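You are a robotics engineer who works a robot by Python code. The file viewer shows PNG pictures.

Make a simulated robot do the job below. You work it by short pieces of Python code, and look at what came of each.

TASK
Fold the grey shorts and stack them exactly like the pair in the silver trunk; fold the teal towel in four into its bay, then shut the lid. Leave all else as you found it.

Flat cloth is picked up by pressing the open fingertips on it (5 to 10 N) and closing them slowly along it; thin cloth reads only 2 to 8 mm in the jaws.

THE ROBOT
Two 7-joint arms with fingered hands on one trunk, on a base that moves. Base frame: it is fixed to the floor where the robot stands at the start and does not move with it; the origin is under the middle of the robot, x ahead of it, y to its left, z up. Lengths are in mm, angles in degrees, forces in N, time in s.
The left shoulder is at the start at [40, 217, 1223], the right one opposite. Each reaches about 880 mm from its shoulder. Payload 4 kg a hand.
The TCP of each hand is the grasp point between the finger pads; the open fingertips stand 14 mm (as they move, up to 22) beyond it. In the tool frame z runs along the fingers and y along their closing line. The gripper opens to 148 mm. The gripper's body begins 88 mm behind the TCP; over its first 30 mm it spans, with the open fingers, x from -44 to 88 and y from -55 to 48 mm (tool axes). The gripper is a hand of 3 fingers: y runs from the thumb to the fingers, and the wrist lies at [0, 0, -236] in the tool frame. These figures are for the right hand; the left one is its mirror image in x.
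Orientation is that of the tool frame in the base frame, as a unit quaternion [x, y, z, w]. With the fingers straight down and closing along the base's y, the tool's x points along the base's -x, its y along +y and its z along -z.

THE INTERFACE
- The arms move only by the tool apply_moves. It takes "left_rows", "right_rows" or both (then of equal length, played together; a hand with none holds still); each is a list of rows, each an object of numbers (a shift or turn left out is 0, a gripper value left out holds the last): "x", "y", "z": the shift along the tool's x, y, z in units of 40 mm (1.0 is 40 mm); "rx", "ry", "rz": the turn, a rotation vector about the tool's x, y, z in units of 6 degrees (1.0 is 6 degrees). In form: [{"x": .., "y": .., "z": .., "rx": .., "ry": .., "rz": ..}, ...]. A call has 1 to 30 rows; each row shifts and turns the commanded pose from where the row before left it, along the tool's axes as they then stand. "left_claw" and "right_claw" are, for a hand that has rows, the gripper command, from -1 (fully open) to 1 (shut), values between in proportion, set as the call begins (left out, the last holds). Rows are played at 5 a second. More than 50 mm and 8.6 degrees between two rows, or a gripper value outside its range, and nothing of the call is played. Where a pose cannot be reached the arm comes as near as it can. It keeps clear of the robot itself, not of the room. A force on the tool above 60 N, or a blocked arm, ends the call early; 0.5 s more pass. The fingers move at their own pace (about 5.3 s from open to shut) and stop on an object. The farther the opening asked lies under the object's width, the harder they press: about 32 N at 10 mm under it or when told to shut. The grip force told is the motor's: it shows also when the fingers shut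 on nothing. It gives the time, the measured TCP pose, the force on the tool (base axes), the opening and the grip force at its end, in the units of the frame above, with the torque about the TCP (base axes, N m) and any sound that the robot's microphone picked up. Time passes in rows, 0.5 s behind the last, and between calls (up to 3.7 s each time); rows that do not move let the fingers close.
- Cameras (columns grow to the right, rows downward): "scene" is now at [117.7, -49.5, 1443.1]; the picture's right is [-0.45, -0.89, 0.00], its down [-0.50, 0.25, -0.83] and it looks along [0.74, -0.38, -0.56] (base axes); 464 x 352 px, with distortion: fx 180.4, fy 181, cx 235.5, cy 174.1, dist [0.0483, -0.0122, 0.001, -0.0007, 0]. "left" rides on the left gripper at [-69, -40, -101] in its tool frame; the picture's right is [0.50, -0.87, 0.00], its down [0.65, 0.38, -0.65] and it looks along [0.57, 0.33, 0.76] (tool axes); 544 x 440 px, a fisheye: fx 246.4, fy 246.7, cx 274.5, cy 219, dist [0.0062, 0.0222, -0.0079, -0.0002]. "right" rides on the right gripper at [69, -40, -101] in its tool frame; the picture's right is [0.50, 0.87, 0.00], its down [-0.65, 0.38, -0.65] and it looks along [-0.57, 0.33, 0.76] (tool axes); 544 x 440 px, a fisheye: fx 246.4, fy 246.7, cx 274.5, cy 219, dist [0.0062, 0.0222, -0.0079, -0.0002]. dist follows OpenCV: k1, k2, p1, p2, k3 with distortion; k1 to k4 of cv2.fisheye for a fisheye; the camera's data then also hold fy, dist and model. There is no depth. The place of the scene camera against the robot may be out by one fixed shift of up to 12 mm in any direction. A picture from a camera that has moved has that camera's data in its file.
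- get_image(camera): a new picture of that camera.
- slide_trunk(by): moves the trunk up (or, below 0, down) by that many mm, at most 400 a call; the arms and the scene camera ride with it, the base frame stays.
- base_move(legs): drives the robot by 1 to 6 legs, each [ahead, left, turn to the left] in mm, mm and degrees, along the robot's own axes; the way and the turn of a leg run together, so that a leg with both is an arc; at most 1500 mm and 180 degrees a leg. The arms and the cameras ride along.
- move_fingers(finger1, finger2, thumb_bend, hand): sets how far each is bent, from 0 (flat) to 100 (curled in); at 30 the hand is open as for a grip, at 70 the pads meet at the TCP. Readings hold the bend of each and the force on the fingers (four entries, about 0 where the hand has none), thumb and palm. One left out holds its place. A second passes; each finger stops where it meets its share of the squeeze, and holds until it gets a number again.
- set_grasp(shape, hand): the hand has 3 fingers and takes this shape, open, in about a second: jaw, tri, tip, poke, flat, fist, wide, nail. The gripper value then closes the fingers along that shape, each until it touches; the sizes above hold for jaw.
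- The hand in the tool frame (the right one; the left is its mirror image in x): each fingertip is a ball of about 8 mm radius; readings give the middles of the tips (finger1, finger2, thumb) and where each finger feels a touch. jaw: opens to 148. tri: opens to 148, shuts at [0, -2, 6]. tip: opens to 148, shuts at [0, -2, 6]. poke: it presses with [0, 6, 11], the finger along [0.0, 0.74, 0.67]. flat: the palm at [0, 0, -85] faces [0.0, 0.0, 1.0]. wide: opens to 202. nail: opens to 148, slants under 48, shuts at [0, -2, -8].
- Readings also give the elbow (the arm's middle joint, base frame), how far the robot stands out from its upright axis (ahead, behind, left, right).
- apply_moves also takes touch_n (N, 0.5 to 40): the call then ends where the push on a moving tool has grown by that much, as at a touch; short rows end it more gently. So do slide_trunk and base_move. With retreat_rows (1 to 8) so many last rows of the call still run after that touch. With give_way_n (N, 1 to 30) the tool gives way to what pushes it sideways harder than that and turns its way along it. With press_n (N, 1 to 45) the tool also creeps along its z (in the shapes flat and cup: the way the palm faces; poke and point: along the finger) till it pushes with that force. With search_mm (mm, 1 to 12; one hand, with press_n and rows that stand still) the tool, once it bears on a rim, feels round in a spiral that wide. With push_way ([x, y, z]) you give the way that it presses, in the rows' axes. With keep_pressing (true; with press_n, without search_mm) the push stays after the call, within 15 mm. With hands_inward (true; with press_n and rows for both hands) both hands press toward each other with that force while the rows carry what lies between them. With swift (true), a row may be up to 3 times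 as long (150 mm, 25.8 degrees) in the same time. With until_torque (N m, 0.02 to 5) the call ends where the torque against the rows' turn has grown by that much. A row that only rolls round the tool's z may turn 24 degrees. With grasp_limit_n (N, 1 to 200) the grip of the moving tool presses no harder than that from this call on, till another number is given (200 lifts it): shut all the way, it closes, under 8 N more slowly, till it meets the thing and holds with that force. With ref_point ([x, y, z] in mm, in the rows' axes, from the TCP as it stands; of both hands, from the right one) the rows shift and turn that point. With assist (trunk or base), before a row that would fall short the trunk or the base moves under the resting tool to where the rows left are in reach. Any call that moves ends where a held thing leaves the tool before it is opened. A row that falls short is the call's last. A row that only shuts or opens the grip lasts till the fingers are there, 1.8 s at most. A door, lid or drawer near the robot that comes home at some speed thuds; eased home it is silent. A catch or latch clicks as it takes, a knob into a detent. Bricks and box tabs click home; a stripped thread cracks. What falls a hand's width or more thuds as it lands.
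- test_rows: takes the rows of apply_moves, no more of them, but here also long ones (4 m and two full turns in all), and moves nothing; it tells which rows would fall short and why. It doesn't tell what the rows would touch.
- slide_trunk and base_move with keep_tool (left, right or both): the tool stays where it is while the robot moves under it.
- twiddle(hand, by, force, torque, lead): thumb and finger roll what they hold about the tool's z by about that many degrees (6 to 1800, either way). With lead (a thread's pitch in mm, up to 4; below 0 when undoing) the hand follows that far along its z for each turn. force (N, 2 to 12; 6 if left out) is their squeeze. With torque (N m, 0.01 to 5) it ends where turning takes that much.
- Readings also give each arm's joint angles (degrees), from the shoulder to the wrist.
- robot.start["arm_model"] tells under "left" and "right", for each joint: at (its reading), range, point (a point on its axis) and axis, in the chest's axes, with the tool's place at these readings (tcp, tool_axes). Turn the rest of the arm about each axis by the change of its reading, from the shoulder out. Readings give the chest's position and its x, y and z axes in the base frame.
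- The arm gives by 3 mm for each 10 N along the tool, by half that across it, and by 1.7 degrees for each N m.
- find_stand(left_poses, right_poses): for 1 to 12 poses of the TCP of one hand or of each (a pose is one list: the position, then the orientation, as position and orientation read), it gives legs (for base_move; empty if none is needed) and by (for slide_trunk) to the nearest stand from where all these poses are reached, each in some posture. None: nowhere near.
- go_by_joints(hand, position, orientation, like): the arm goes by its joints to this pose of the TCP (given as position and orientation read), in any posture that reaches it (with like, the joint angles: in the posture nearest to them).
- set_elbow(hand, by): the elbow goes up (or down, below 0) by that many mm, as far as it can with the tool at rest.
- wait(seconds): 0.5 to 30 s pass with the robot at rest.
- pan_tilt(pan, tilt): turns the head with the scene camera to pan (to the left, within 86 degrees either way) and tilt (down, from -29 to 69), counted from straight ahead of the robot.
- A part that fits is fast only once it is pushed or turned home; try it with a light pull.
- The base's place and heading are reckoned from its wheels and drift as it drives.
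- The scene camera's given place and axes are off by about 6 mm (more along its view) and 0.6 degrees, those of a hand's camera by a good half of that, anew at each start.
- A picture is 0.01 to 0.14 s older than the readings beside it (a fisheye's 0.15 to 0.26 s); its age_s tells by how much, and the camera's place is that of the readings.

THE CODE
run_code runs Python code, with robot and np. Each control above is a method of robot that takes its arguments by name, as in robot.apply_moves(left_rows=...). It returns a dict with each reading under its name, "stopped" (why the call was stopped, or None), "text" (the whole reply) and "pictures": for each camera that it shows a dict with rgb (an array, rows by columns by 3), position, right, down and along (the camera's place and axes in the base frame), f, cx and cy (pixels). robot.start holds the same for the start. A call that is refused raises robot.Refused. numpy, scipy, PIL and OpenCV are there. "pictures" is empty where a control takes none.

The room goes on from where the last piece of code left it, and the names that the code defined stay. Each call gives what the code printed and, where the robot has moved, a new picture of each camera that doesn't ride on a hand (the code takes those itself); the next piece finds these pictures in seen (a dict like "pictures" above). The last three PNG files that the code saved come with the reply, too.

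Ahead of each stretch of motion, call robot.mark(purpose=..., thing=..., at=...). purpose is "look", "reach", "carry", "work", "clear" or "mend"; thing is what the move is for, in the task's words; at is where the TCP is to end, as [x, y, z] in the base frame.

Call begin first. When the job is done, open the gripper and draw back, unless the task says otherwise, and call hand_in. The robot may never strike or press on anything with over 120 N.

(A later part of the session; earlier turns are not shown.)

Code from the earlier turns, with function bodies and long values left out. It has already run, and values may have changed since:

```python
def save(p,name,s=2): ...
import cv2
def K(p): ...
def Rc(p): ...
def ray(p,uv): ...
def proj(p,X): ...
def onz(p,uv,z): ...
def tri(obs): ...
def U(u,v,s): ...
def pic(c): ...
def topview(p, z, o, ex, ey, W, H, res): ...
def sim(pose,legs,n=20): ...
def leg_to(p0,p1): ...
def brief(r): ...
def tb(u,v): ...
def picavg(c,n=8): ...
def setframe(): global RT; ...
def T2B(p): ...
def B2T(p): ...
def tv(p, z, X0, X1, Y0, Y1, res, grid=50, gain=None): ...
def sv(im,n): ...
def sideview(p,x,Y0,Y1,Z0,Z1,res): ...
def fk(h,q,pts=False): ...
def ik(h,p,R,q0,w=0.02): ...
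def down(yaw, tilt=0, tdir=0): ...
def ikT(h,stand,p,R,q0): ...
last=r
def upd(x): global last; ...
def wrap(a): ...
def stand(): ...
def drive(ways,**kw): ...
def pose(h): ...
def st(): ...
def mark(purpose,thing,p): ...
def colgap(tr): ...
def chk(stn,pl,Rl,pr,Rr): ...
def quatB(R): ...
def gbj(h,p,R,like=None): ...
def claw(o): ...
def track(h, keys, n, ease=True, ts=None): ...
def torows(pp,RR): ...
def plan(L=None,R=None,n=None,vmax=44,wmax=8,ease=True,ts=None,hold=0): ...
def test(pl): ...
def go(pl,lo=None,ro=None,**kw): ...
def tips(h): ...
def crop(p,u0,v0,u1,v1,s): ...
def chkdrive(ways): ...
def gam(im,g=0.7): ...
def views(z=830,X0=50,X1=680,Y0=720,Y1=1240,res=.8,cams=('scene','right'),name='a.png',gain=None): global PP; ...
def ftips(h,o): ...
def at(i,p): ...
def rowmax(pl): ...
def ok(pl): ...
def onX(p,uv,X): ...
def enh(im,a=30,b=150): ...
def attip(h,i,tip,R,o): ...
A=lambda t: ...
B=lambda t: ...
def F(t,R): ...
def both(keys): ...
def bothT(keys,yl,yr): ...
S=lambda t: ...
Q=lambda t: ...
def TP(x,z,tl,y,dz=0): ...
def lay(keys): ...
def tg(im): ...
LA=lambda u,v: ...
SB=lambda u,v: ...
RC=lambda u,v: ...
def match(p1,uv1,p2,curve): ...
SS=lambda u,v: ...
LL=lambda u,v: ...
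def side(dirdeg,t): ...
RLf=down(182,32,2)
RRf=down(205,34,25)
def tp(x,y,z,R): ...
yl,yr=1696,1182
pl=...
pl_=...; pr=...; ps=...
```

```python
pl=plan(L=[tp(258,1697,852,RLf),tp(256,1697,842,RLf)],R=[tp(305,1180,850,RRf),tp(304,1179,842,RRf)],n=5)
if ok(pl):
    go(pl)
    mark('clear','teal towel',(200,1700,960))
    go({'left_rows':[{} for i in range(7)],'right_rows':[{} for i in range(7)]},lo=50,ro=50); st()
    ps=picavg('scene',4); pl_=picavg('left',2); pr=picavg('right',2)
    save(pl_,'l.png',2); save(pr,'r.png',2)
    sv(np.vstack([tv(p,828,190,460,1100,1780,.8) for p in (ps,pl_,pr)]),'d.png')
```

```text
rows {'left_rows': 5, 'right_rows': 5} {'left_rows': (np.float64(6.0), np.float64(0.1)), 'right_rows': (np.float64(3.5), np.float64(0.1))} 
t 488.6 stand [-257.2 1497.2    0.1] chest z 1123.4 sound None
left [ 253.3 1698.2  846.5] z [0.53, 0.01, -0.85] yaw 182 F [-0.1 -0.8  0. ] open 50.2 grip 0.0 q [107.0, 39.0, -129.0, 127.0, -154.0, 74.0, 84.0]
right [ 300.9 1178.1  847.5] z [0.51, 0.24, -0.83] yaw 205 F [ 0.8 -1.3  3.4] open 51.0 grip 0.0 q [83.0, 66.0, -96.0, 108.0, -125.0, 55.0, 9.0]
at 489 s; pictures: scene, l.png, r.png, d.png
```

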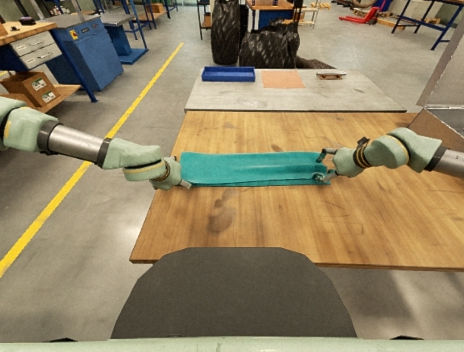

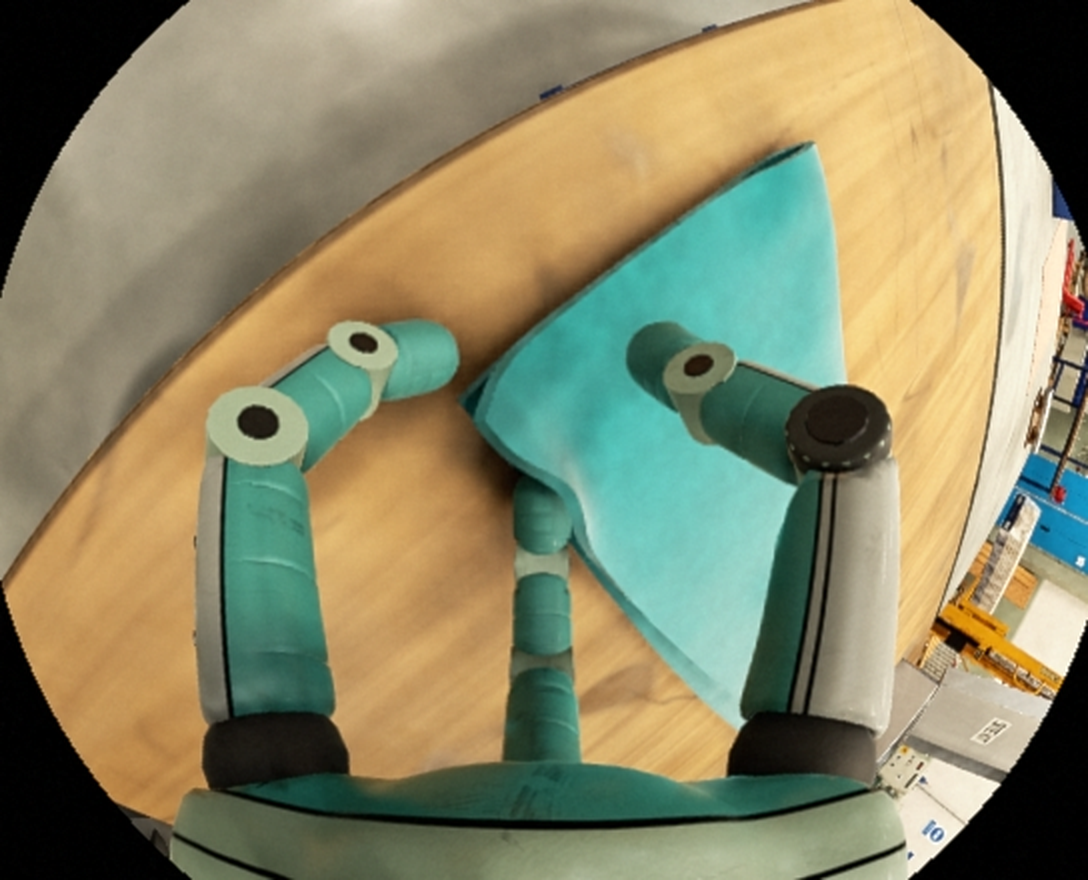

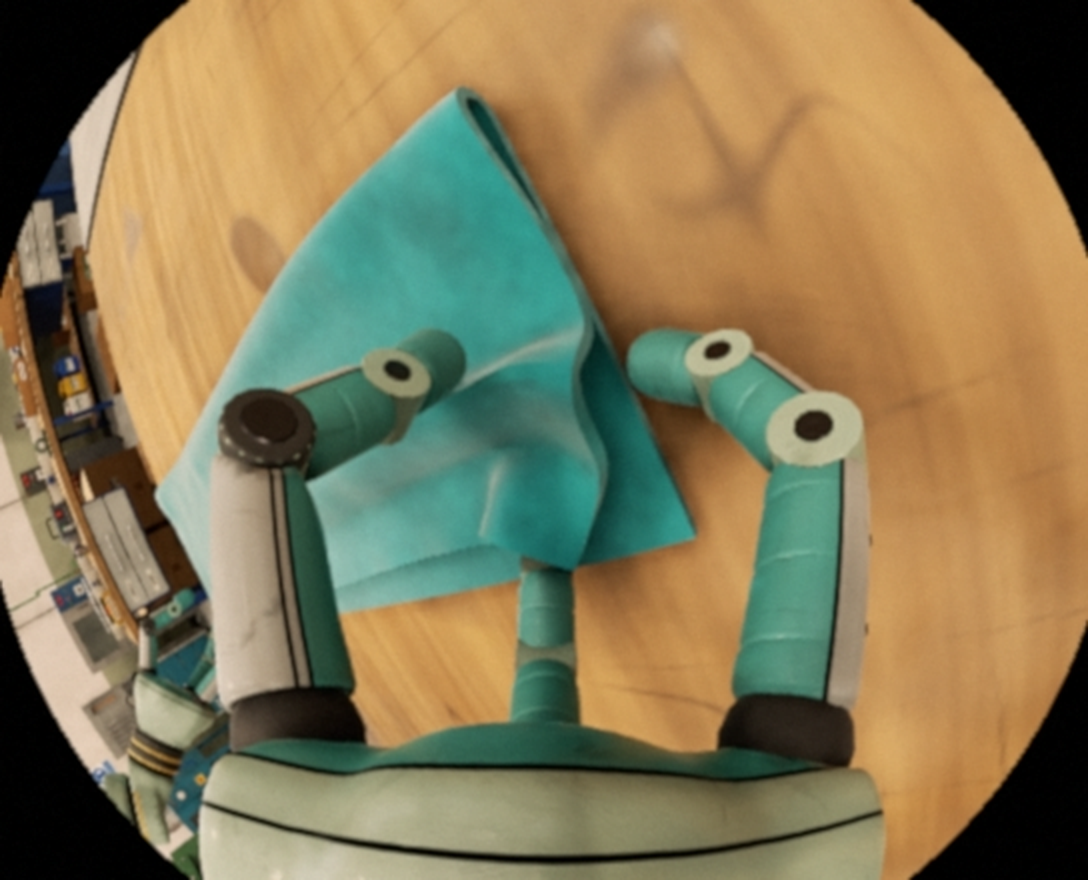

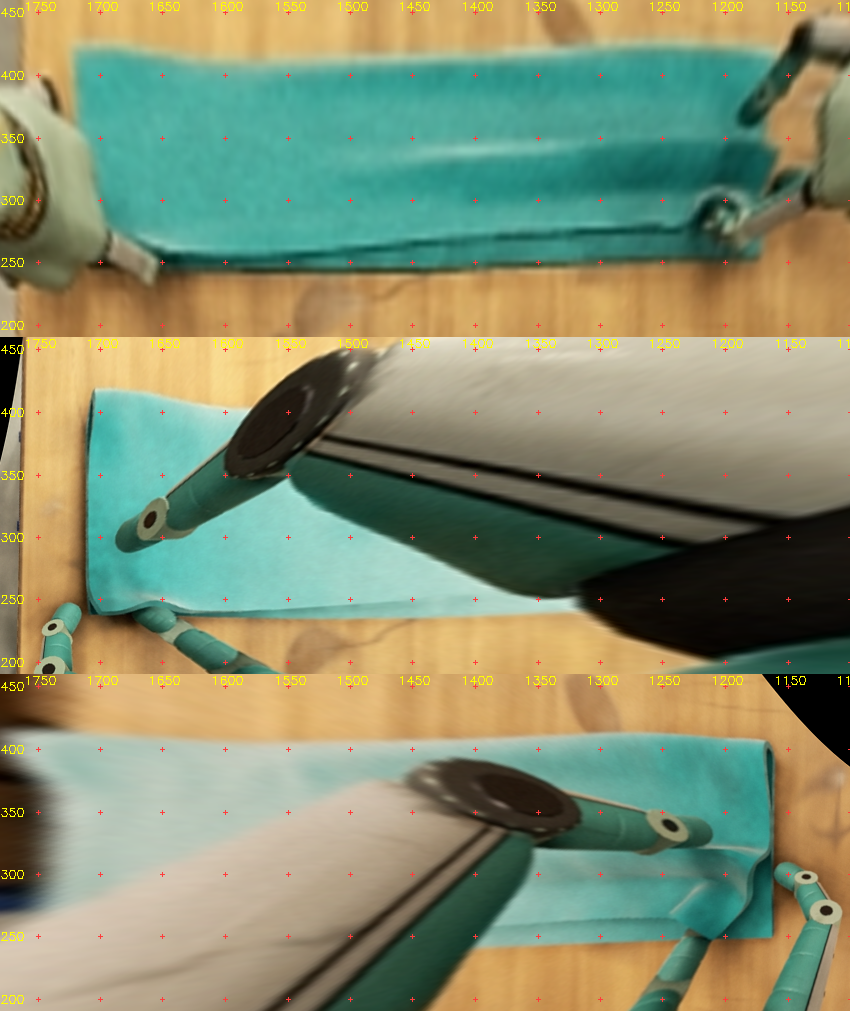

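```python
pL0,_=pose('left'); pR0,_=pose('right')
pl=plan(L=[(pL0+[-12,0,3],None),(pL0+[-42,3,8],None),(pL0+[-50,5,60],down(182,24,0)),((230,1720,990),down(180,12,0))],R=[(pR0+[-4,-2,6],None),(pR0+[-58,-12,9],None),(pR0+[-60,-5,60],down(200,26,20)),((330,1235,905),down(184,14,4))],ts=[.12,.4,.62,1],vmax=24)
if ok(pl):
    go(pl,ro=100); st()
    ps=picavg('scene',4); pl_=picavg('left',2); pr=picavg('right',2)
    save(pr,'r.png',2)
    sv(np.vstack([tv(p,828,190,460,1100,1780,.8) for p in (ps,pl_,pr)]),'d.png')
```

```text
rows {'left_rows': 18, 'right_rows': 18} {'left_rows': (np.float64(21.2), np.float64(2.6)), 'right_rows': (np.float64(22.2), np.float64(3.5))} 
t 492.8 stand [-257.2 1497.2    0.1] chest z 1122.9 sound None
left [ 229.8 1720.3  989.2] z [0.2, 0.0, -0.98] yaw 180 F [ 0.6  0.4 -1.1] open 49.9 grip 0.0 q [128.0, 42.0, -123.0, 114.0, -102.0, 82.0, 41.0]
right [ 330.8 1235.8  904.3] z [0.24, 0.01, -0.97] yaw 184 F [ 0.5 -0.2  0.7] open 100.6 grip 0.0 q [96.0, 45.0, -97.0, 93.0, -124.0, 92.0, 18.0]
at 493 s; pictures: scene, r.png, d.png
```

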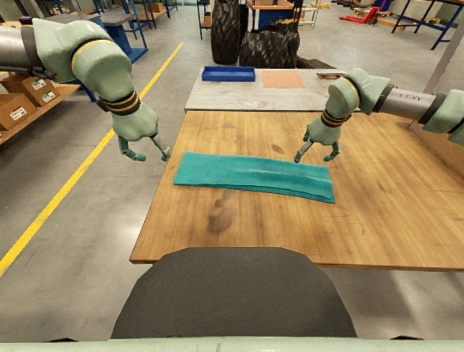

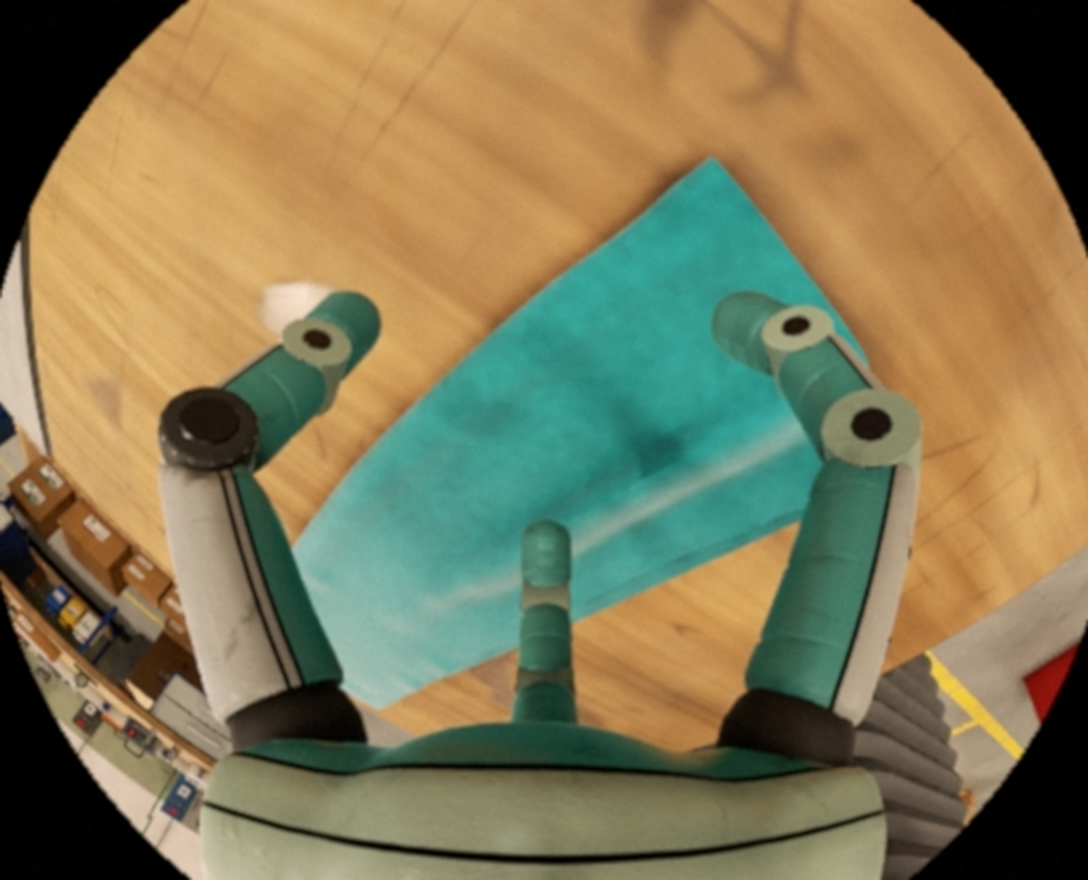

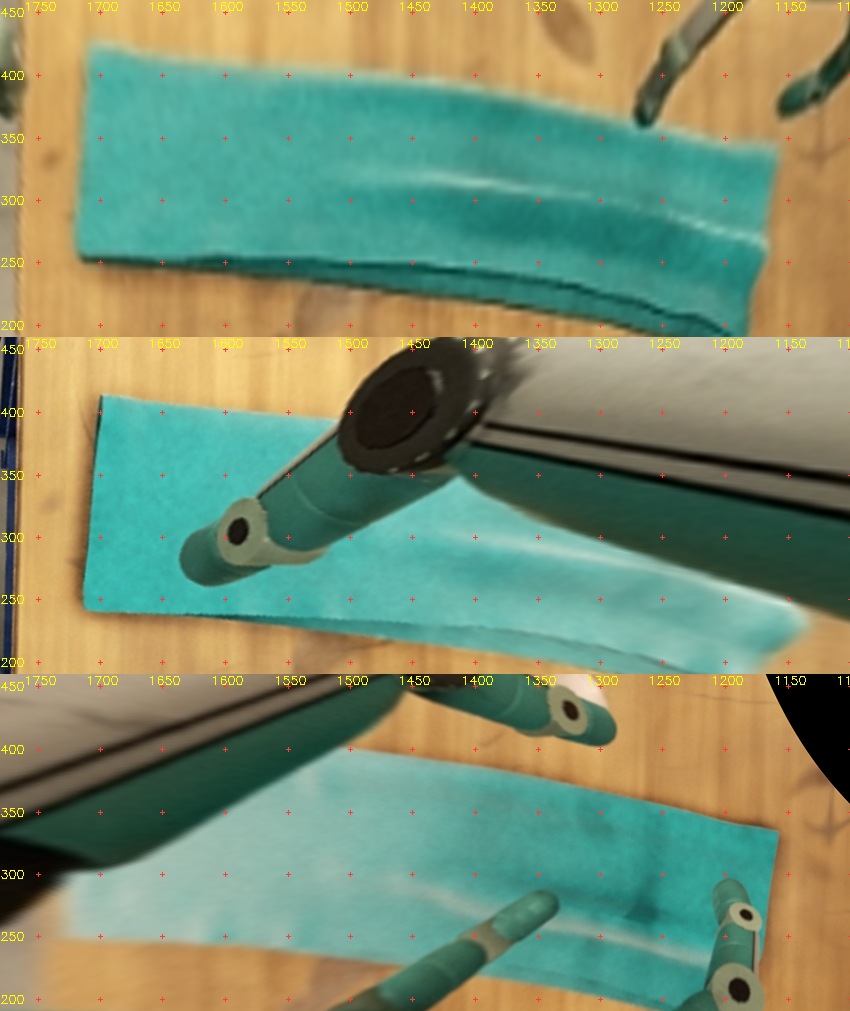

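```python
ps=picavg('scene',8)
res=.8
im=tv(ps,826,140,460,1100,1780,res,grid=0)
m=((im[...,1].astype(int)-im[...,0])>15).astype(np.uint8)
cs,_=cv2.findContours(m,cv2.RETR_EXTERNAL,cv2.CHAIN_APPROX_NONE)
c=max(cs,key=len)[:,0,:]; Pt=np.c_[460-c[:,1]*res,1780-c[:,0]*res]
for d in ((1,1),(-1,1),(1,-1),(-1,-1)): print(d,Pt[np.argmax(Pt@np.array(d))].round())
ys,xs=np.nonzero(m); print('centroid',460-ys.mean()*res,1780-xs.mean()*res)
sv(np.vstack([tv(p,826,140,460,1100,1780,.8) for p in (ps,pr)]),'d.png')
```

```text
(1, 1) [ 426. 1706.]
(-1, 1) [ 259. 1718.]
(1, -1) [ 342. 1159.]
(-1, -1) [ 181. 1187.]
centroid 308.4198200307063 1440.5350279179604
at 493 s; pictures: d.png
```

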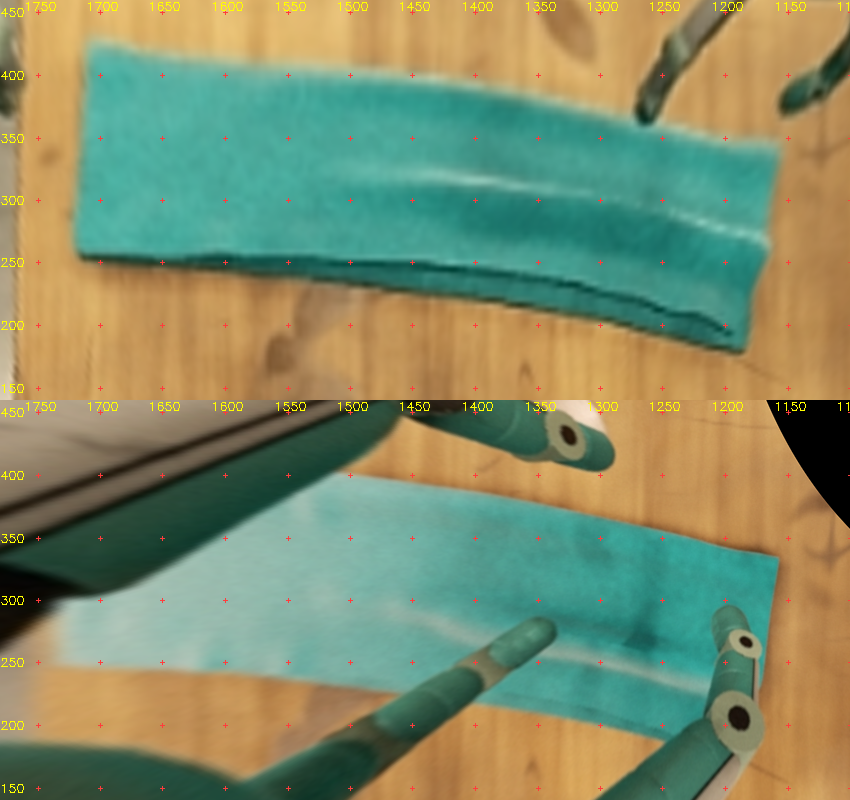

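```python
ax=81.6; u=np.array([np.cos(np.radians(ax)),np.sin(np.radians(ax)),0])
Rp=down(ax+180,1.2,ax+180)
C=np.array([305,1441,0.]); pT=C-u*37.7+[0,0,846]
pl=plan(R=[((312,1340,905),down(225,6,0)),(pT+[0,0,28],Rp),(pT,Rp)],vmax=25)
if ok(pl):
    mark('reach','teal towel',pT-[0,0,8])
    upd(robot.move_fingers(finger1=67,finger2=67,thumb_bend=30,hand='right'))
    go(pl)
    x=go({'right_rows':[{} for i in range(7)]},press_n=12); st(); print(tips('right').round(1),x['right_finger forces'],x['right_bend'])
    pr=picavg('right',2); save(pr,'r.png',2)
```

```text
rows {'right_rows': 14} {'right_rows': (np.float64(19.9), np.float64(7.7))} 
t 499.7 stand [-257.2 1497.2    0.1] chest z 1123.0 sound None
left [ 229.2 1720.8  989.4] z [0.2, 0.0, -0.98] yaw 180 F [ 0.8  0.1 -0.8] open 49.9 grip 0.0 q [128.0, 42.0, -123.0, 114.0, -102.0, 82.0, 41.0]
right [ 299.6 1403.3  840.3] z [0.0, -0.01, -1.0] yaw 262 F [-1.  -1.5 11.9] open 78.3 grip 0.0 q [94.0, 20.0, -106.0, 82.0, -112.0, 91.0, -48.0]
[[ 309.4 1395.3  835.4]
 [ 286.3 1398.7  835.2]
 [ 312.3 1487.6  834.5]] [0.1, 0.1, 0.0, 0.0, 0.1, 0.0] [68.0, 67.0, 31.0]
at 500 s; pictures: scene, r.png
```

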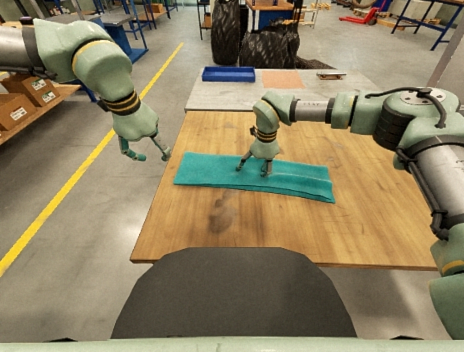

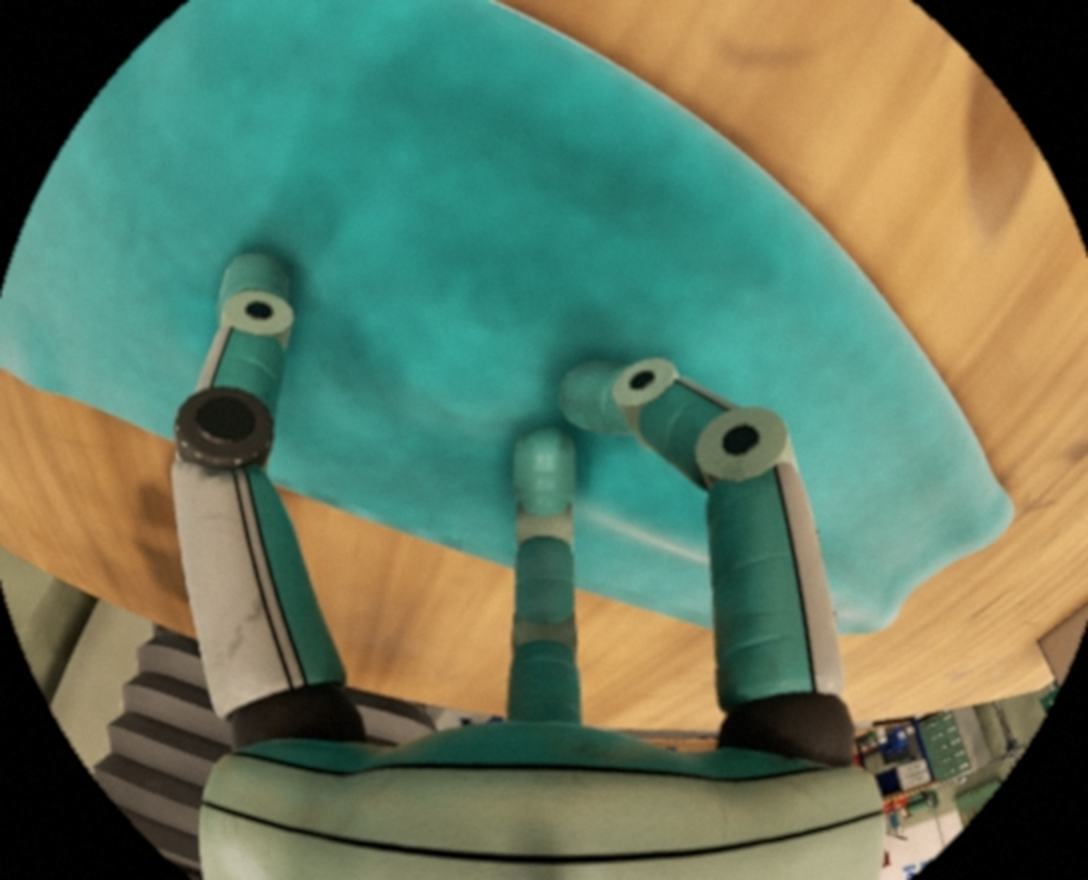

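```python
mark('work','teal towel',pose('right')[0])
x=upd(robot.move_fingers(thumb_bend=72,hand='right')); print(x['right_bend'],x['right_opening'])
x=upd(robot.wait(seconds=0.6)); print(x['right_bend'],x['right_opening']); st()
pr=picavg('right',2); save(pr,'r.png',2); ps=picavg('scene',4); pl_=picavg('left',2)
sv(np.vstack([tv(p,826,140,460,1100,1780,.8) for p in (ps,pl_)]),'d.png')
```

```text
[66.0, 67.0, 68.0] 15.7
[66.0, 67.0, 68.0] 15.7
t 502.0 stand [-257.2 1497.2    0.1] chest z 1123.0 sound None
left [ 229.2 1721.6  989.4] z [0.2, 0.0, -0.98] yaw 180 F [ 1.1 -0.2 -0.8] open 49.9 grip 0.0 q [128.0, 42.0, -123.0, 114.0, -102.0, 82.0, 41.0]
right [ 300.9 1407.   843.5] z [0.01, -0.01, -1.0] yaw 262 F [ 0.8  5.1 16. ] open 15.7 grip 0.0 q [94.0, 20.0, -106.0, 82.0, -111.0, 91.0, -48.0]
at 502 s; pictures: scene, r.png, d.png
```

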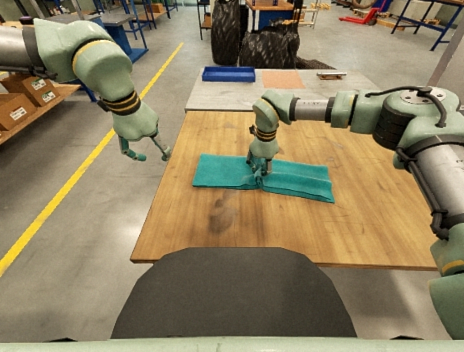

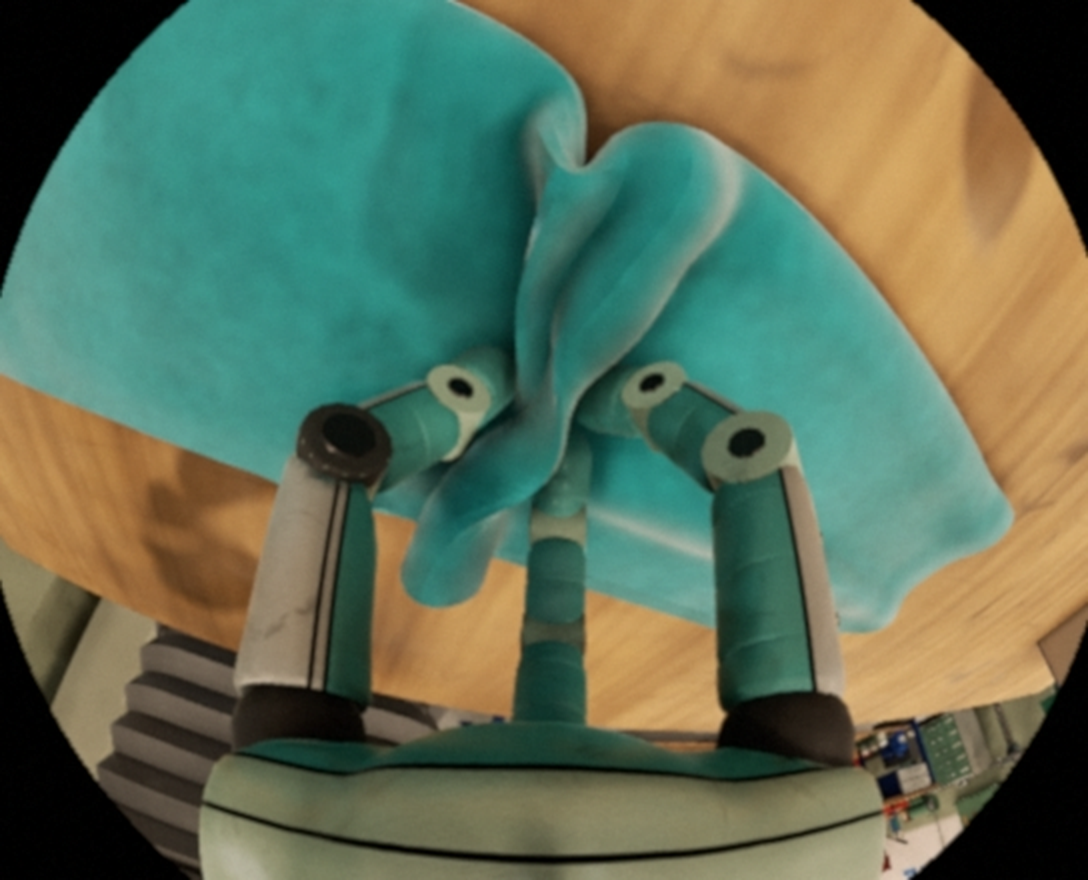

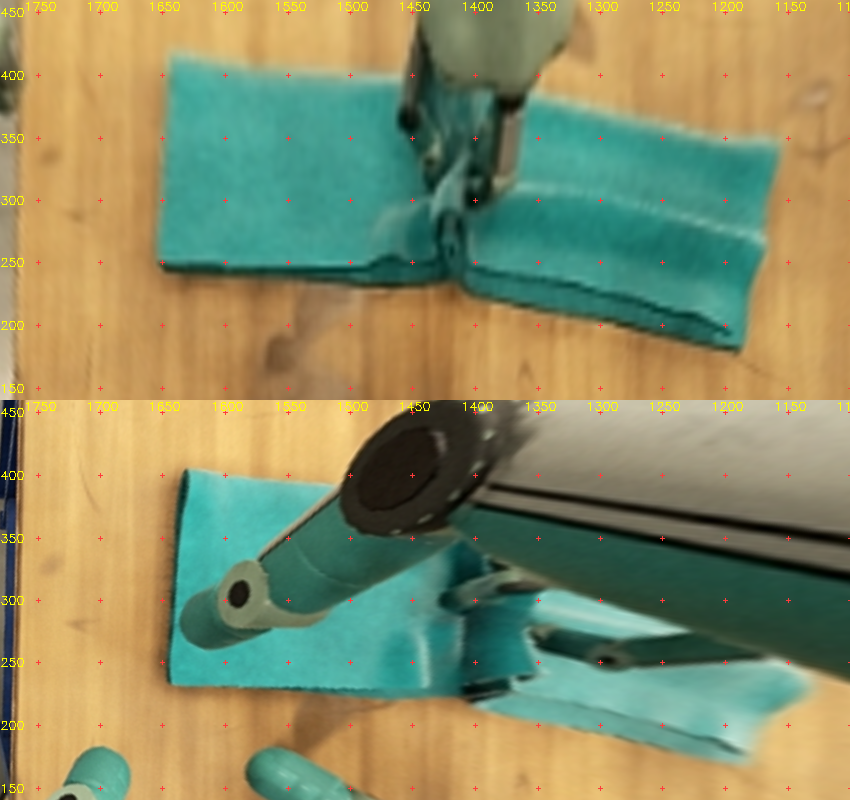

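```python
import inspect
st()
```

```text
t 502.0 stand [-257.2 1497.2    0.1] chest z 1123.0 sound None
left [ 229.2 1721.6  989.4] z [0.2, 0.0, -0.98] yaw 180 F [ 1.1 -0.2 -0.8] open 49.9 grip 0.0 q [128.0, 42.0, -123.0, 114.0, -102.0, 82.0, 41.0]
right [ 300.9 1407.   843.5] z [0.01, -0.01, -1.0] yaw 262 F [ 0.8  5.1 16. ] open 15.7 grip 0.0 q [94.0, 20.0, -106.0, 82.0, -111.0, 91.0, -48.0]
at 502 s; pictures: none, as the robot has not moved
```

```python
ps=picavg('scene',4); save(ps,'a.png',2)
pr=picavg('right',3); save(pr,'b.png',2)
pl_=picavg('left',3); save(pl_,'c.png',2)
print(last['text'])
```

```text
t: 502.0
left_position: [587.5, -1807.7, 989.4]
left_orientation: [0.787, 0.608, -0.063, -0.081]
left_contact_force: [-1.0, 0.5, -0.8]
left_mean force: [-0.89, 0.41, -0.69]
left_wrist_torque: [-0.1, -0.13, 0.01]
left_opening: 49.9
left_finger_force: 0.0
left_shape: jaw
left_bend: [56.0, 56.0, 56.0]
left_finger forces: [0.0, 0.0, 0.0, 0.0, 0.0, 0.1]
left_fingertips: [[-28.7, 17.5, 6.1], [27.8, 17.3, 6.0], [-0.3, -32.1, 6.1]]
left_joint angles: [127.5, 42.1, -123.2, 114.2, -101.8, 81.7, 41.1]
left_elbow: [733.0, -2074.0, 1286.0]
right_position: [598.0, -1485.2, 843.5]
right_orientation: [0.198, 0.98, 0.004, -0.005]
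right_contact_force: [-2.1, -4.7, 16.0]
right_mean force: [-2.26, -4.72, 16.06]
right_wrist_torque: [-0.24, 0.17, 0.03]
right_opening: 15.7
right_finger_force: 0.0
right_shape: fingers
right_bend: [66.0, 67.0, 68.0]
right_finger forces: [0.0, 0.0, 0.0, 0.0, 0.0, 0.1]
right_fingertips: [[11.6, 10.1, 6.2], [-11.3, 11.1, 5.5], [0.3, -17.7, 8.9]]
right_joint angles: [94.5, 19.9, -106.0, 81.7, -111.4, 91.1, -48.2]
right_elbow: [814.0, -1313.0, 1143.0]
trunk travel left (down, up): [-295.0, 211.0]
robot x, y, heading: [1114.9, -1714.1, 165.4]
stands out: [660.0, 280.0, 520.0, 390.0]
chest position: [1110.5, -1717.2, 1123.0]
chest axes: [[-0.9673, 0.2535, -0.0032], [-0.2535, -0.9673, -0.0017], [-0.0035, -0.0008, 1.0]]
head pan, tilt: [0.1, 47.9]
stops so far: 1
at 502 s; pictures: a.png, b.png, c.png
```

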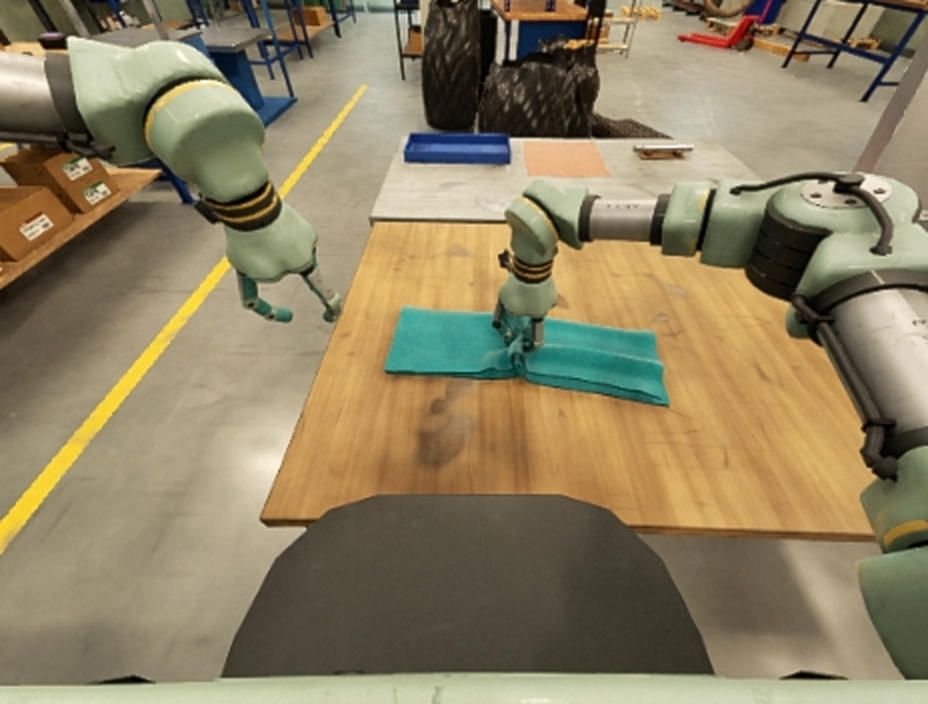

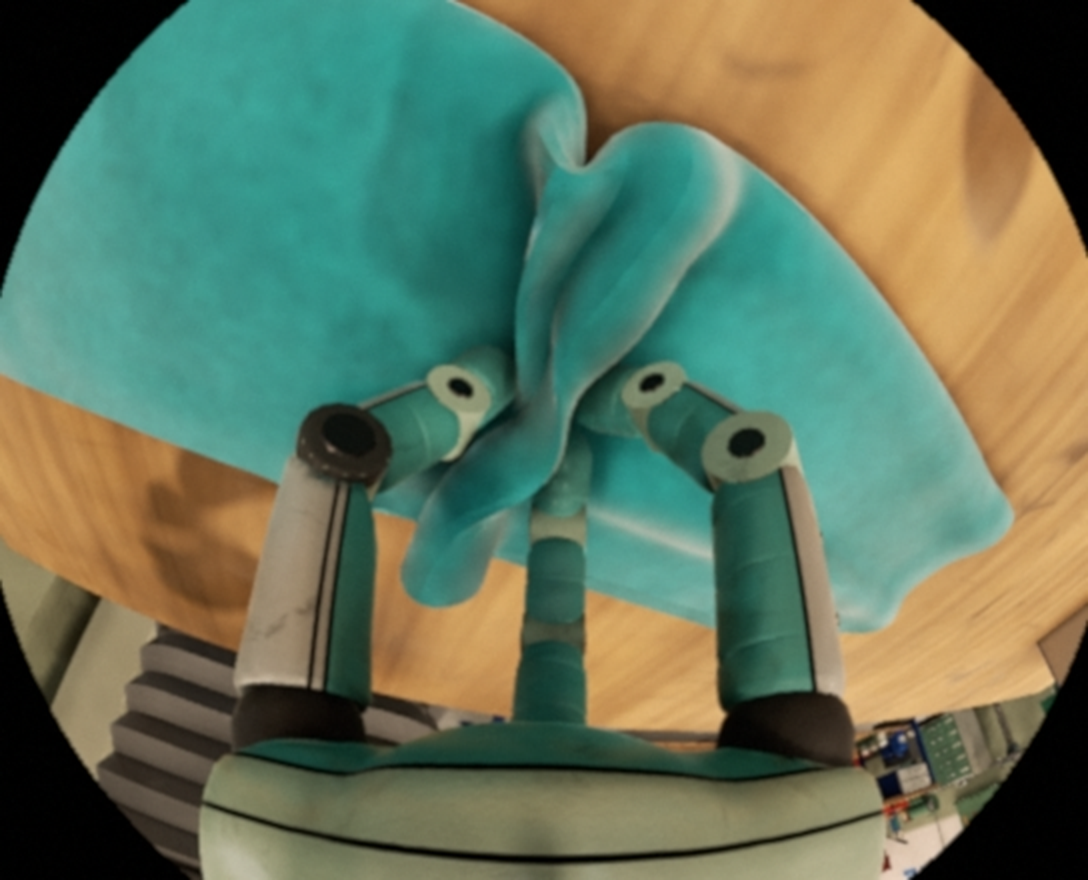

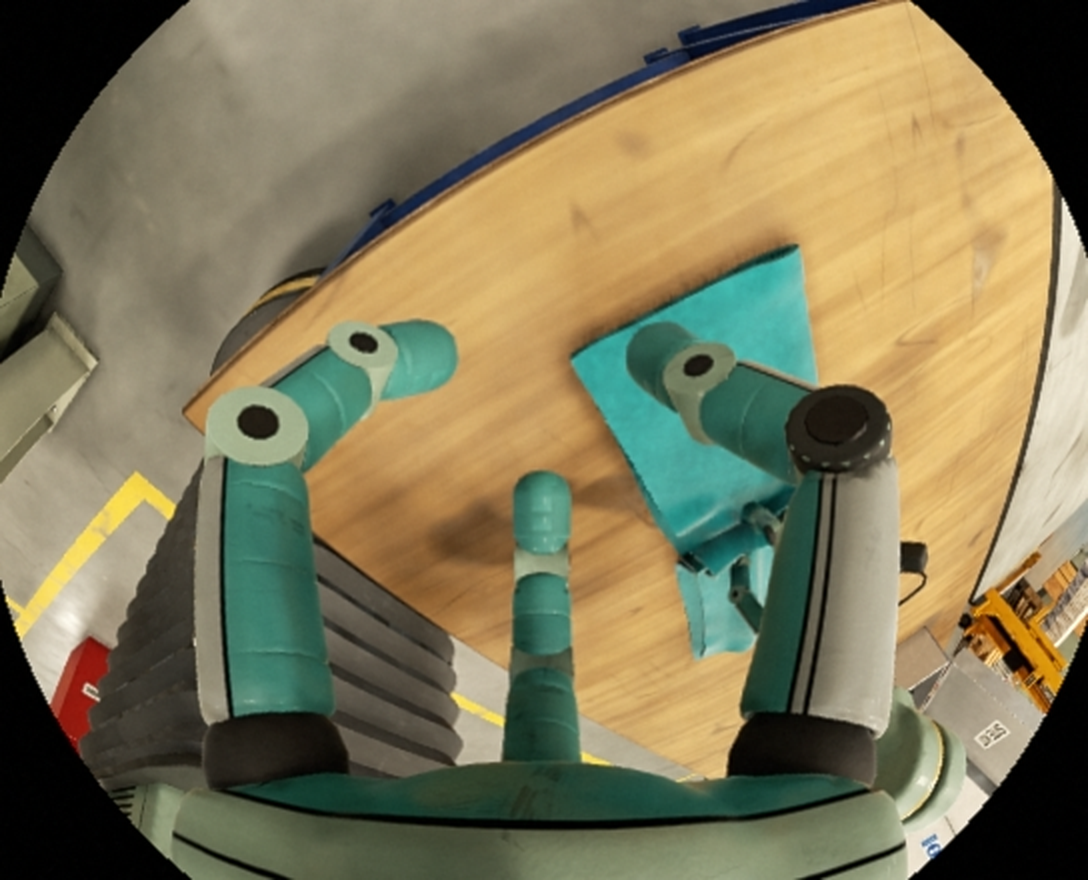

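```python
mark('work','teal towel: pinch its middle for the second fold',pose('right')[0])
x=go({'right_rows':[{}]*4},ro=0); st()
print(x['right_bend'],x['right_finger forces'],x['right_fingertips'])
pr=picavg('right',2); save(pr,'b.png',2)
```

```text
t 503.5 stand [-257.2 1497.2    0.1] chest z 1123.0 sound None
left [ 229.2 1721.5  989.4] z [0.2, 0.0, -0.98] yaw 180 F [ 1.  -0.3 -0.6] open 49.9 grip 0.1 q [128.0, 42.0, -123.0, 114.0, -102.0, 82.0, 41.0]
right [ 300.6 1405.5  841.8] z [0.01, -0.01, -1.0] yaw 262 F [ 0.5  2.5 13.5] open 10.7 grip 32.4 q [94.0, 20.0, -106.0, 82.0, -111.0, 91.0, -48.0]
[72.0, 71.0, 67.0] [0.0, 0.0, 0.0, 0.0, 0.0, 0.0] [[4.1, 7.8, 1.9], [-4.5, 7.8, 3.2], [-0.1, -14.7, 6.7]]
at 504 s; pictures: scene, b.png
```

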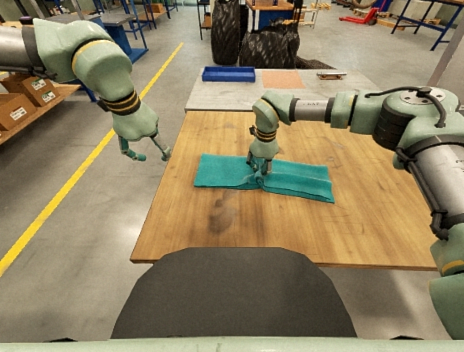

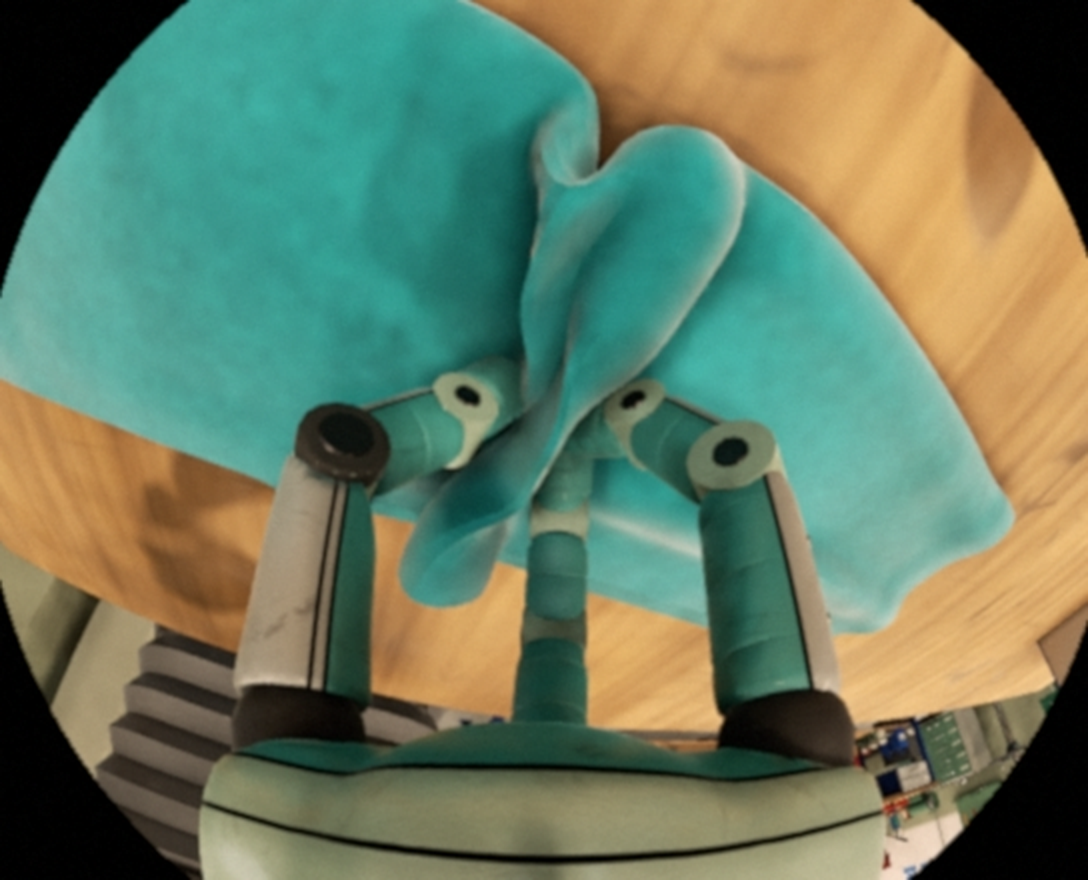

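```python
p,R=pose('right')
mark('work','teal towel: lift its middle so the halves hang together',(301,1407,1020))
pl=plan(R=[((301,1407,1020),down(262))],n=10)
if ok(pl): x=go(pl); st()
ps=picavg('scene',3); save(ps,'a.png',2)
pl_=picavg('left',2); save(pl_,'c.png',2)
pr=picavg('right',2); save(pr,'b.png',2)
```

```text
rows {'right_rows': 10} {'right_rows': (np.float64(22.5), np.float64(0.1))} 
t 506.0 stand [-257.2 1497.2    0.1] chest z 1122.9 sound None
left [ 229.8 1721.   989.2] z [0.2, 0.0, -0.98] yaw 180 F [ 0.5  0.  -0.8] open 49.9 grip 0.1 q [128.0, 42.0, -123.0, 114.0, -102.0, 82.0, 41.0]
right [ 300.6 1406.5 1013.1] z [-0.01, -0.01, -1.0] yaw 262 F [ 0.   0.2 -0.5] open 10.4 grip 32.2 q [112.0, 18.0, -105.0, 76.0, -102.0, 107.0, -61.0]
at 506 s; pictures: scene, a.png, c.png, b.png
```

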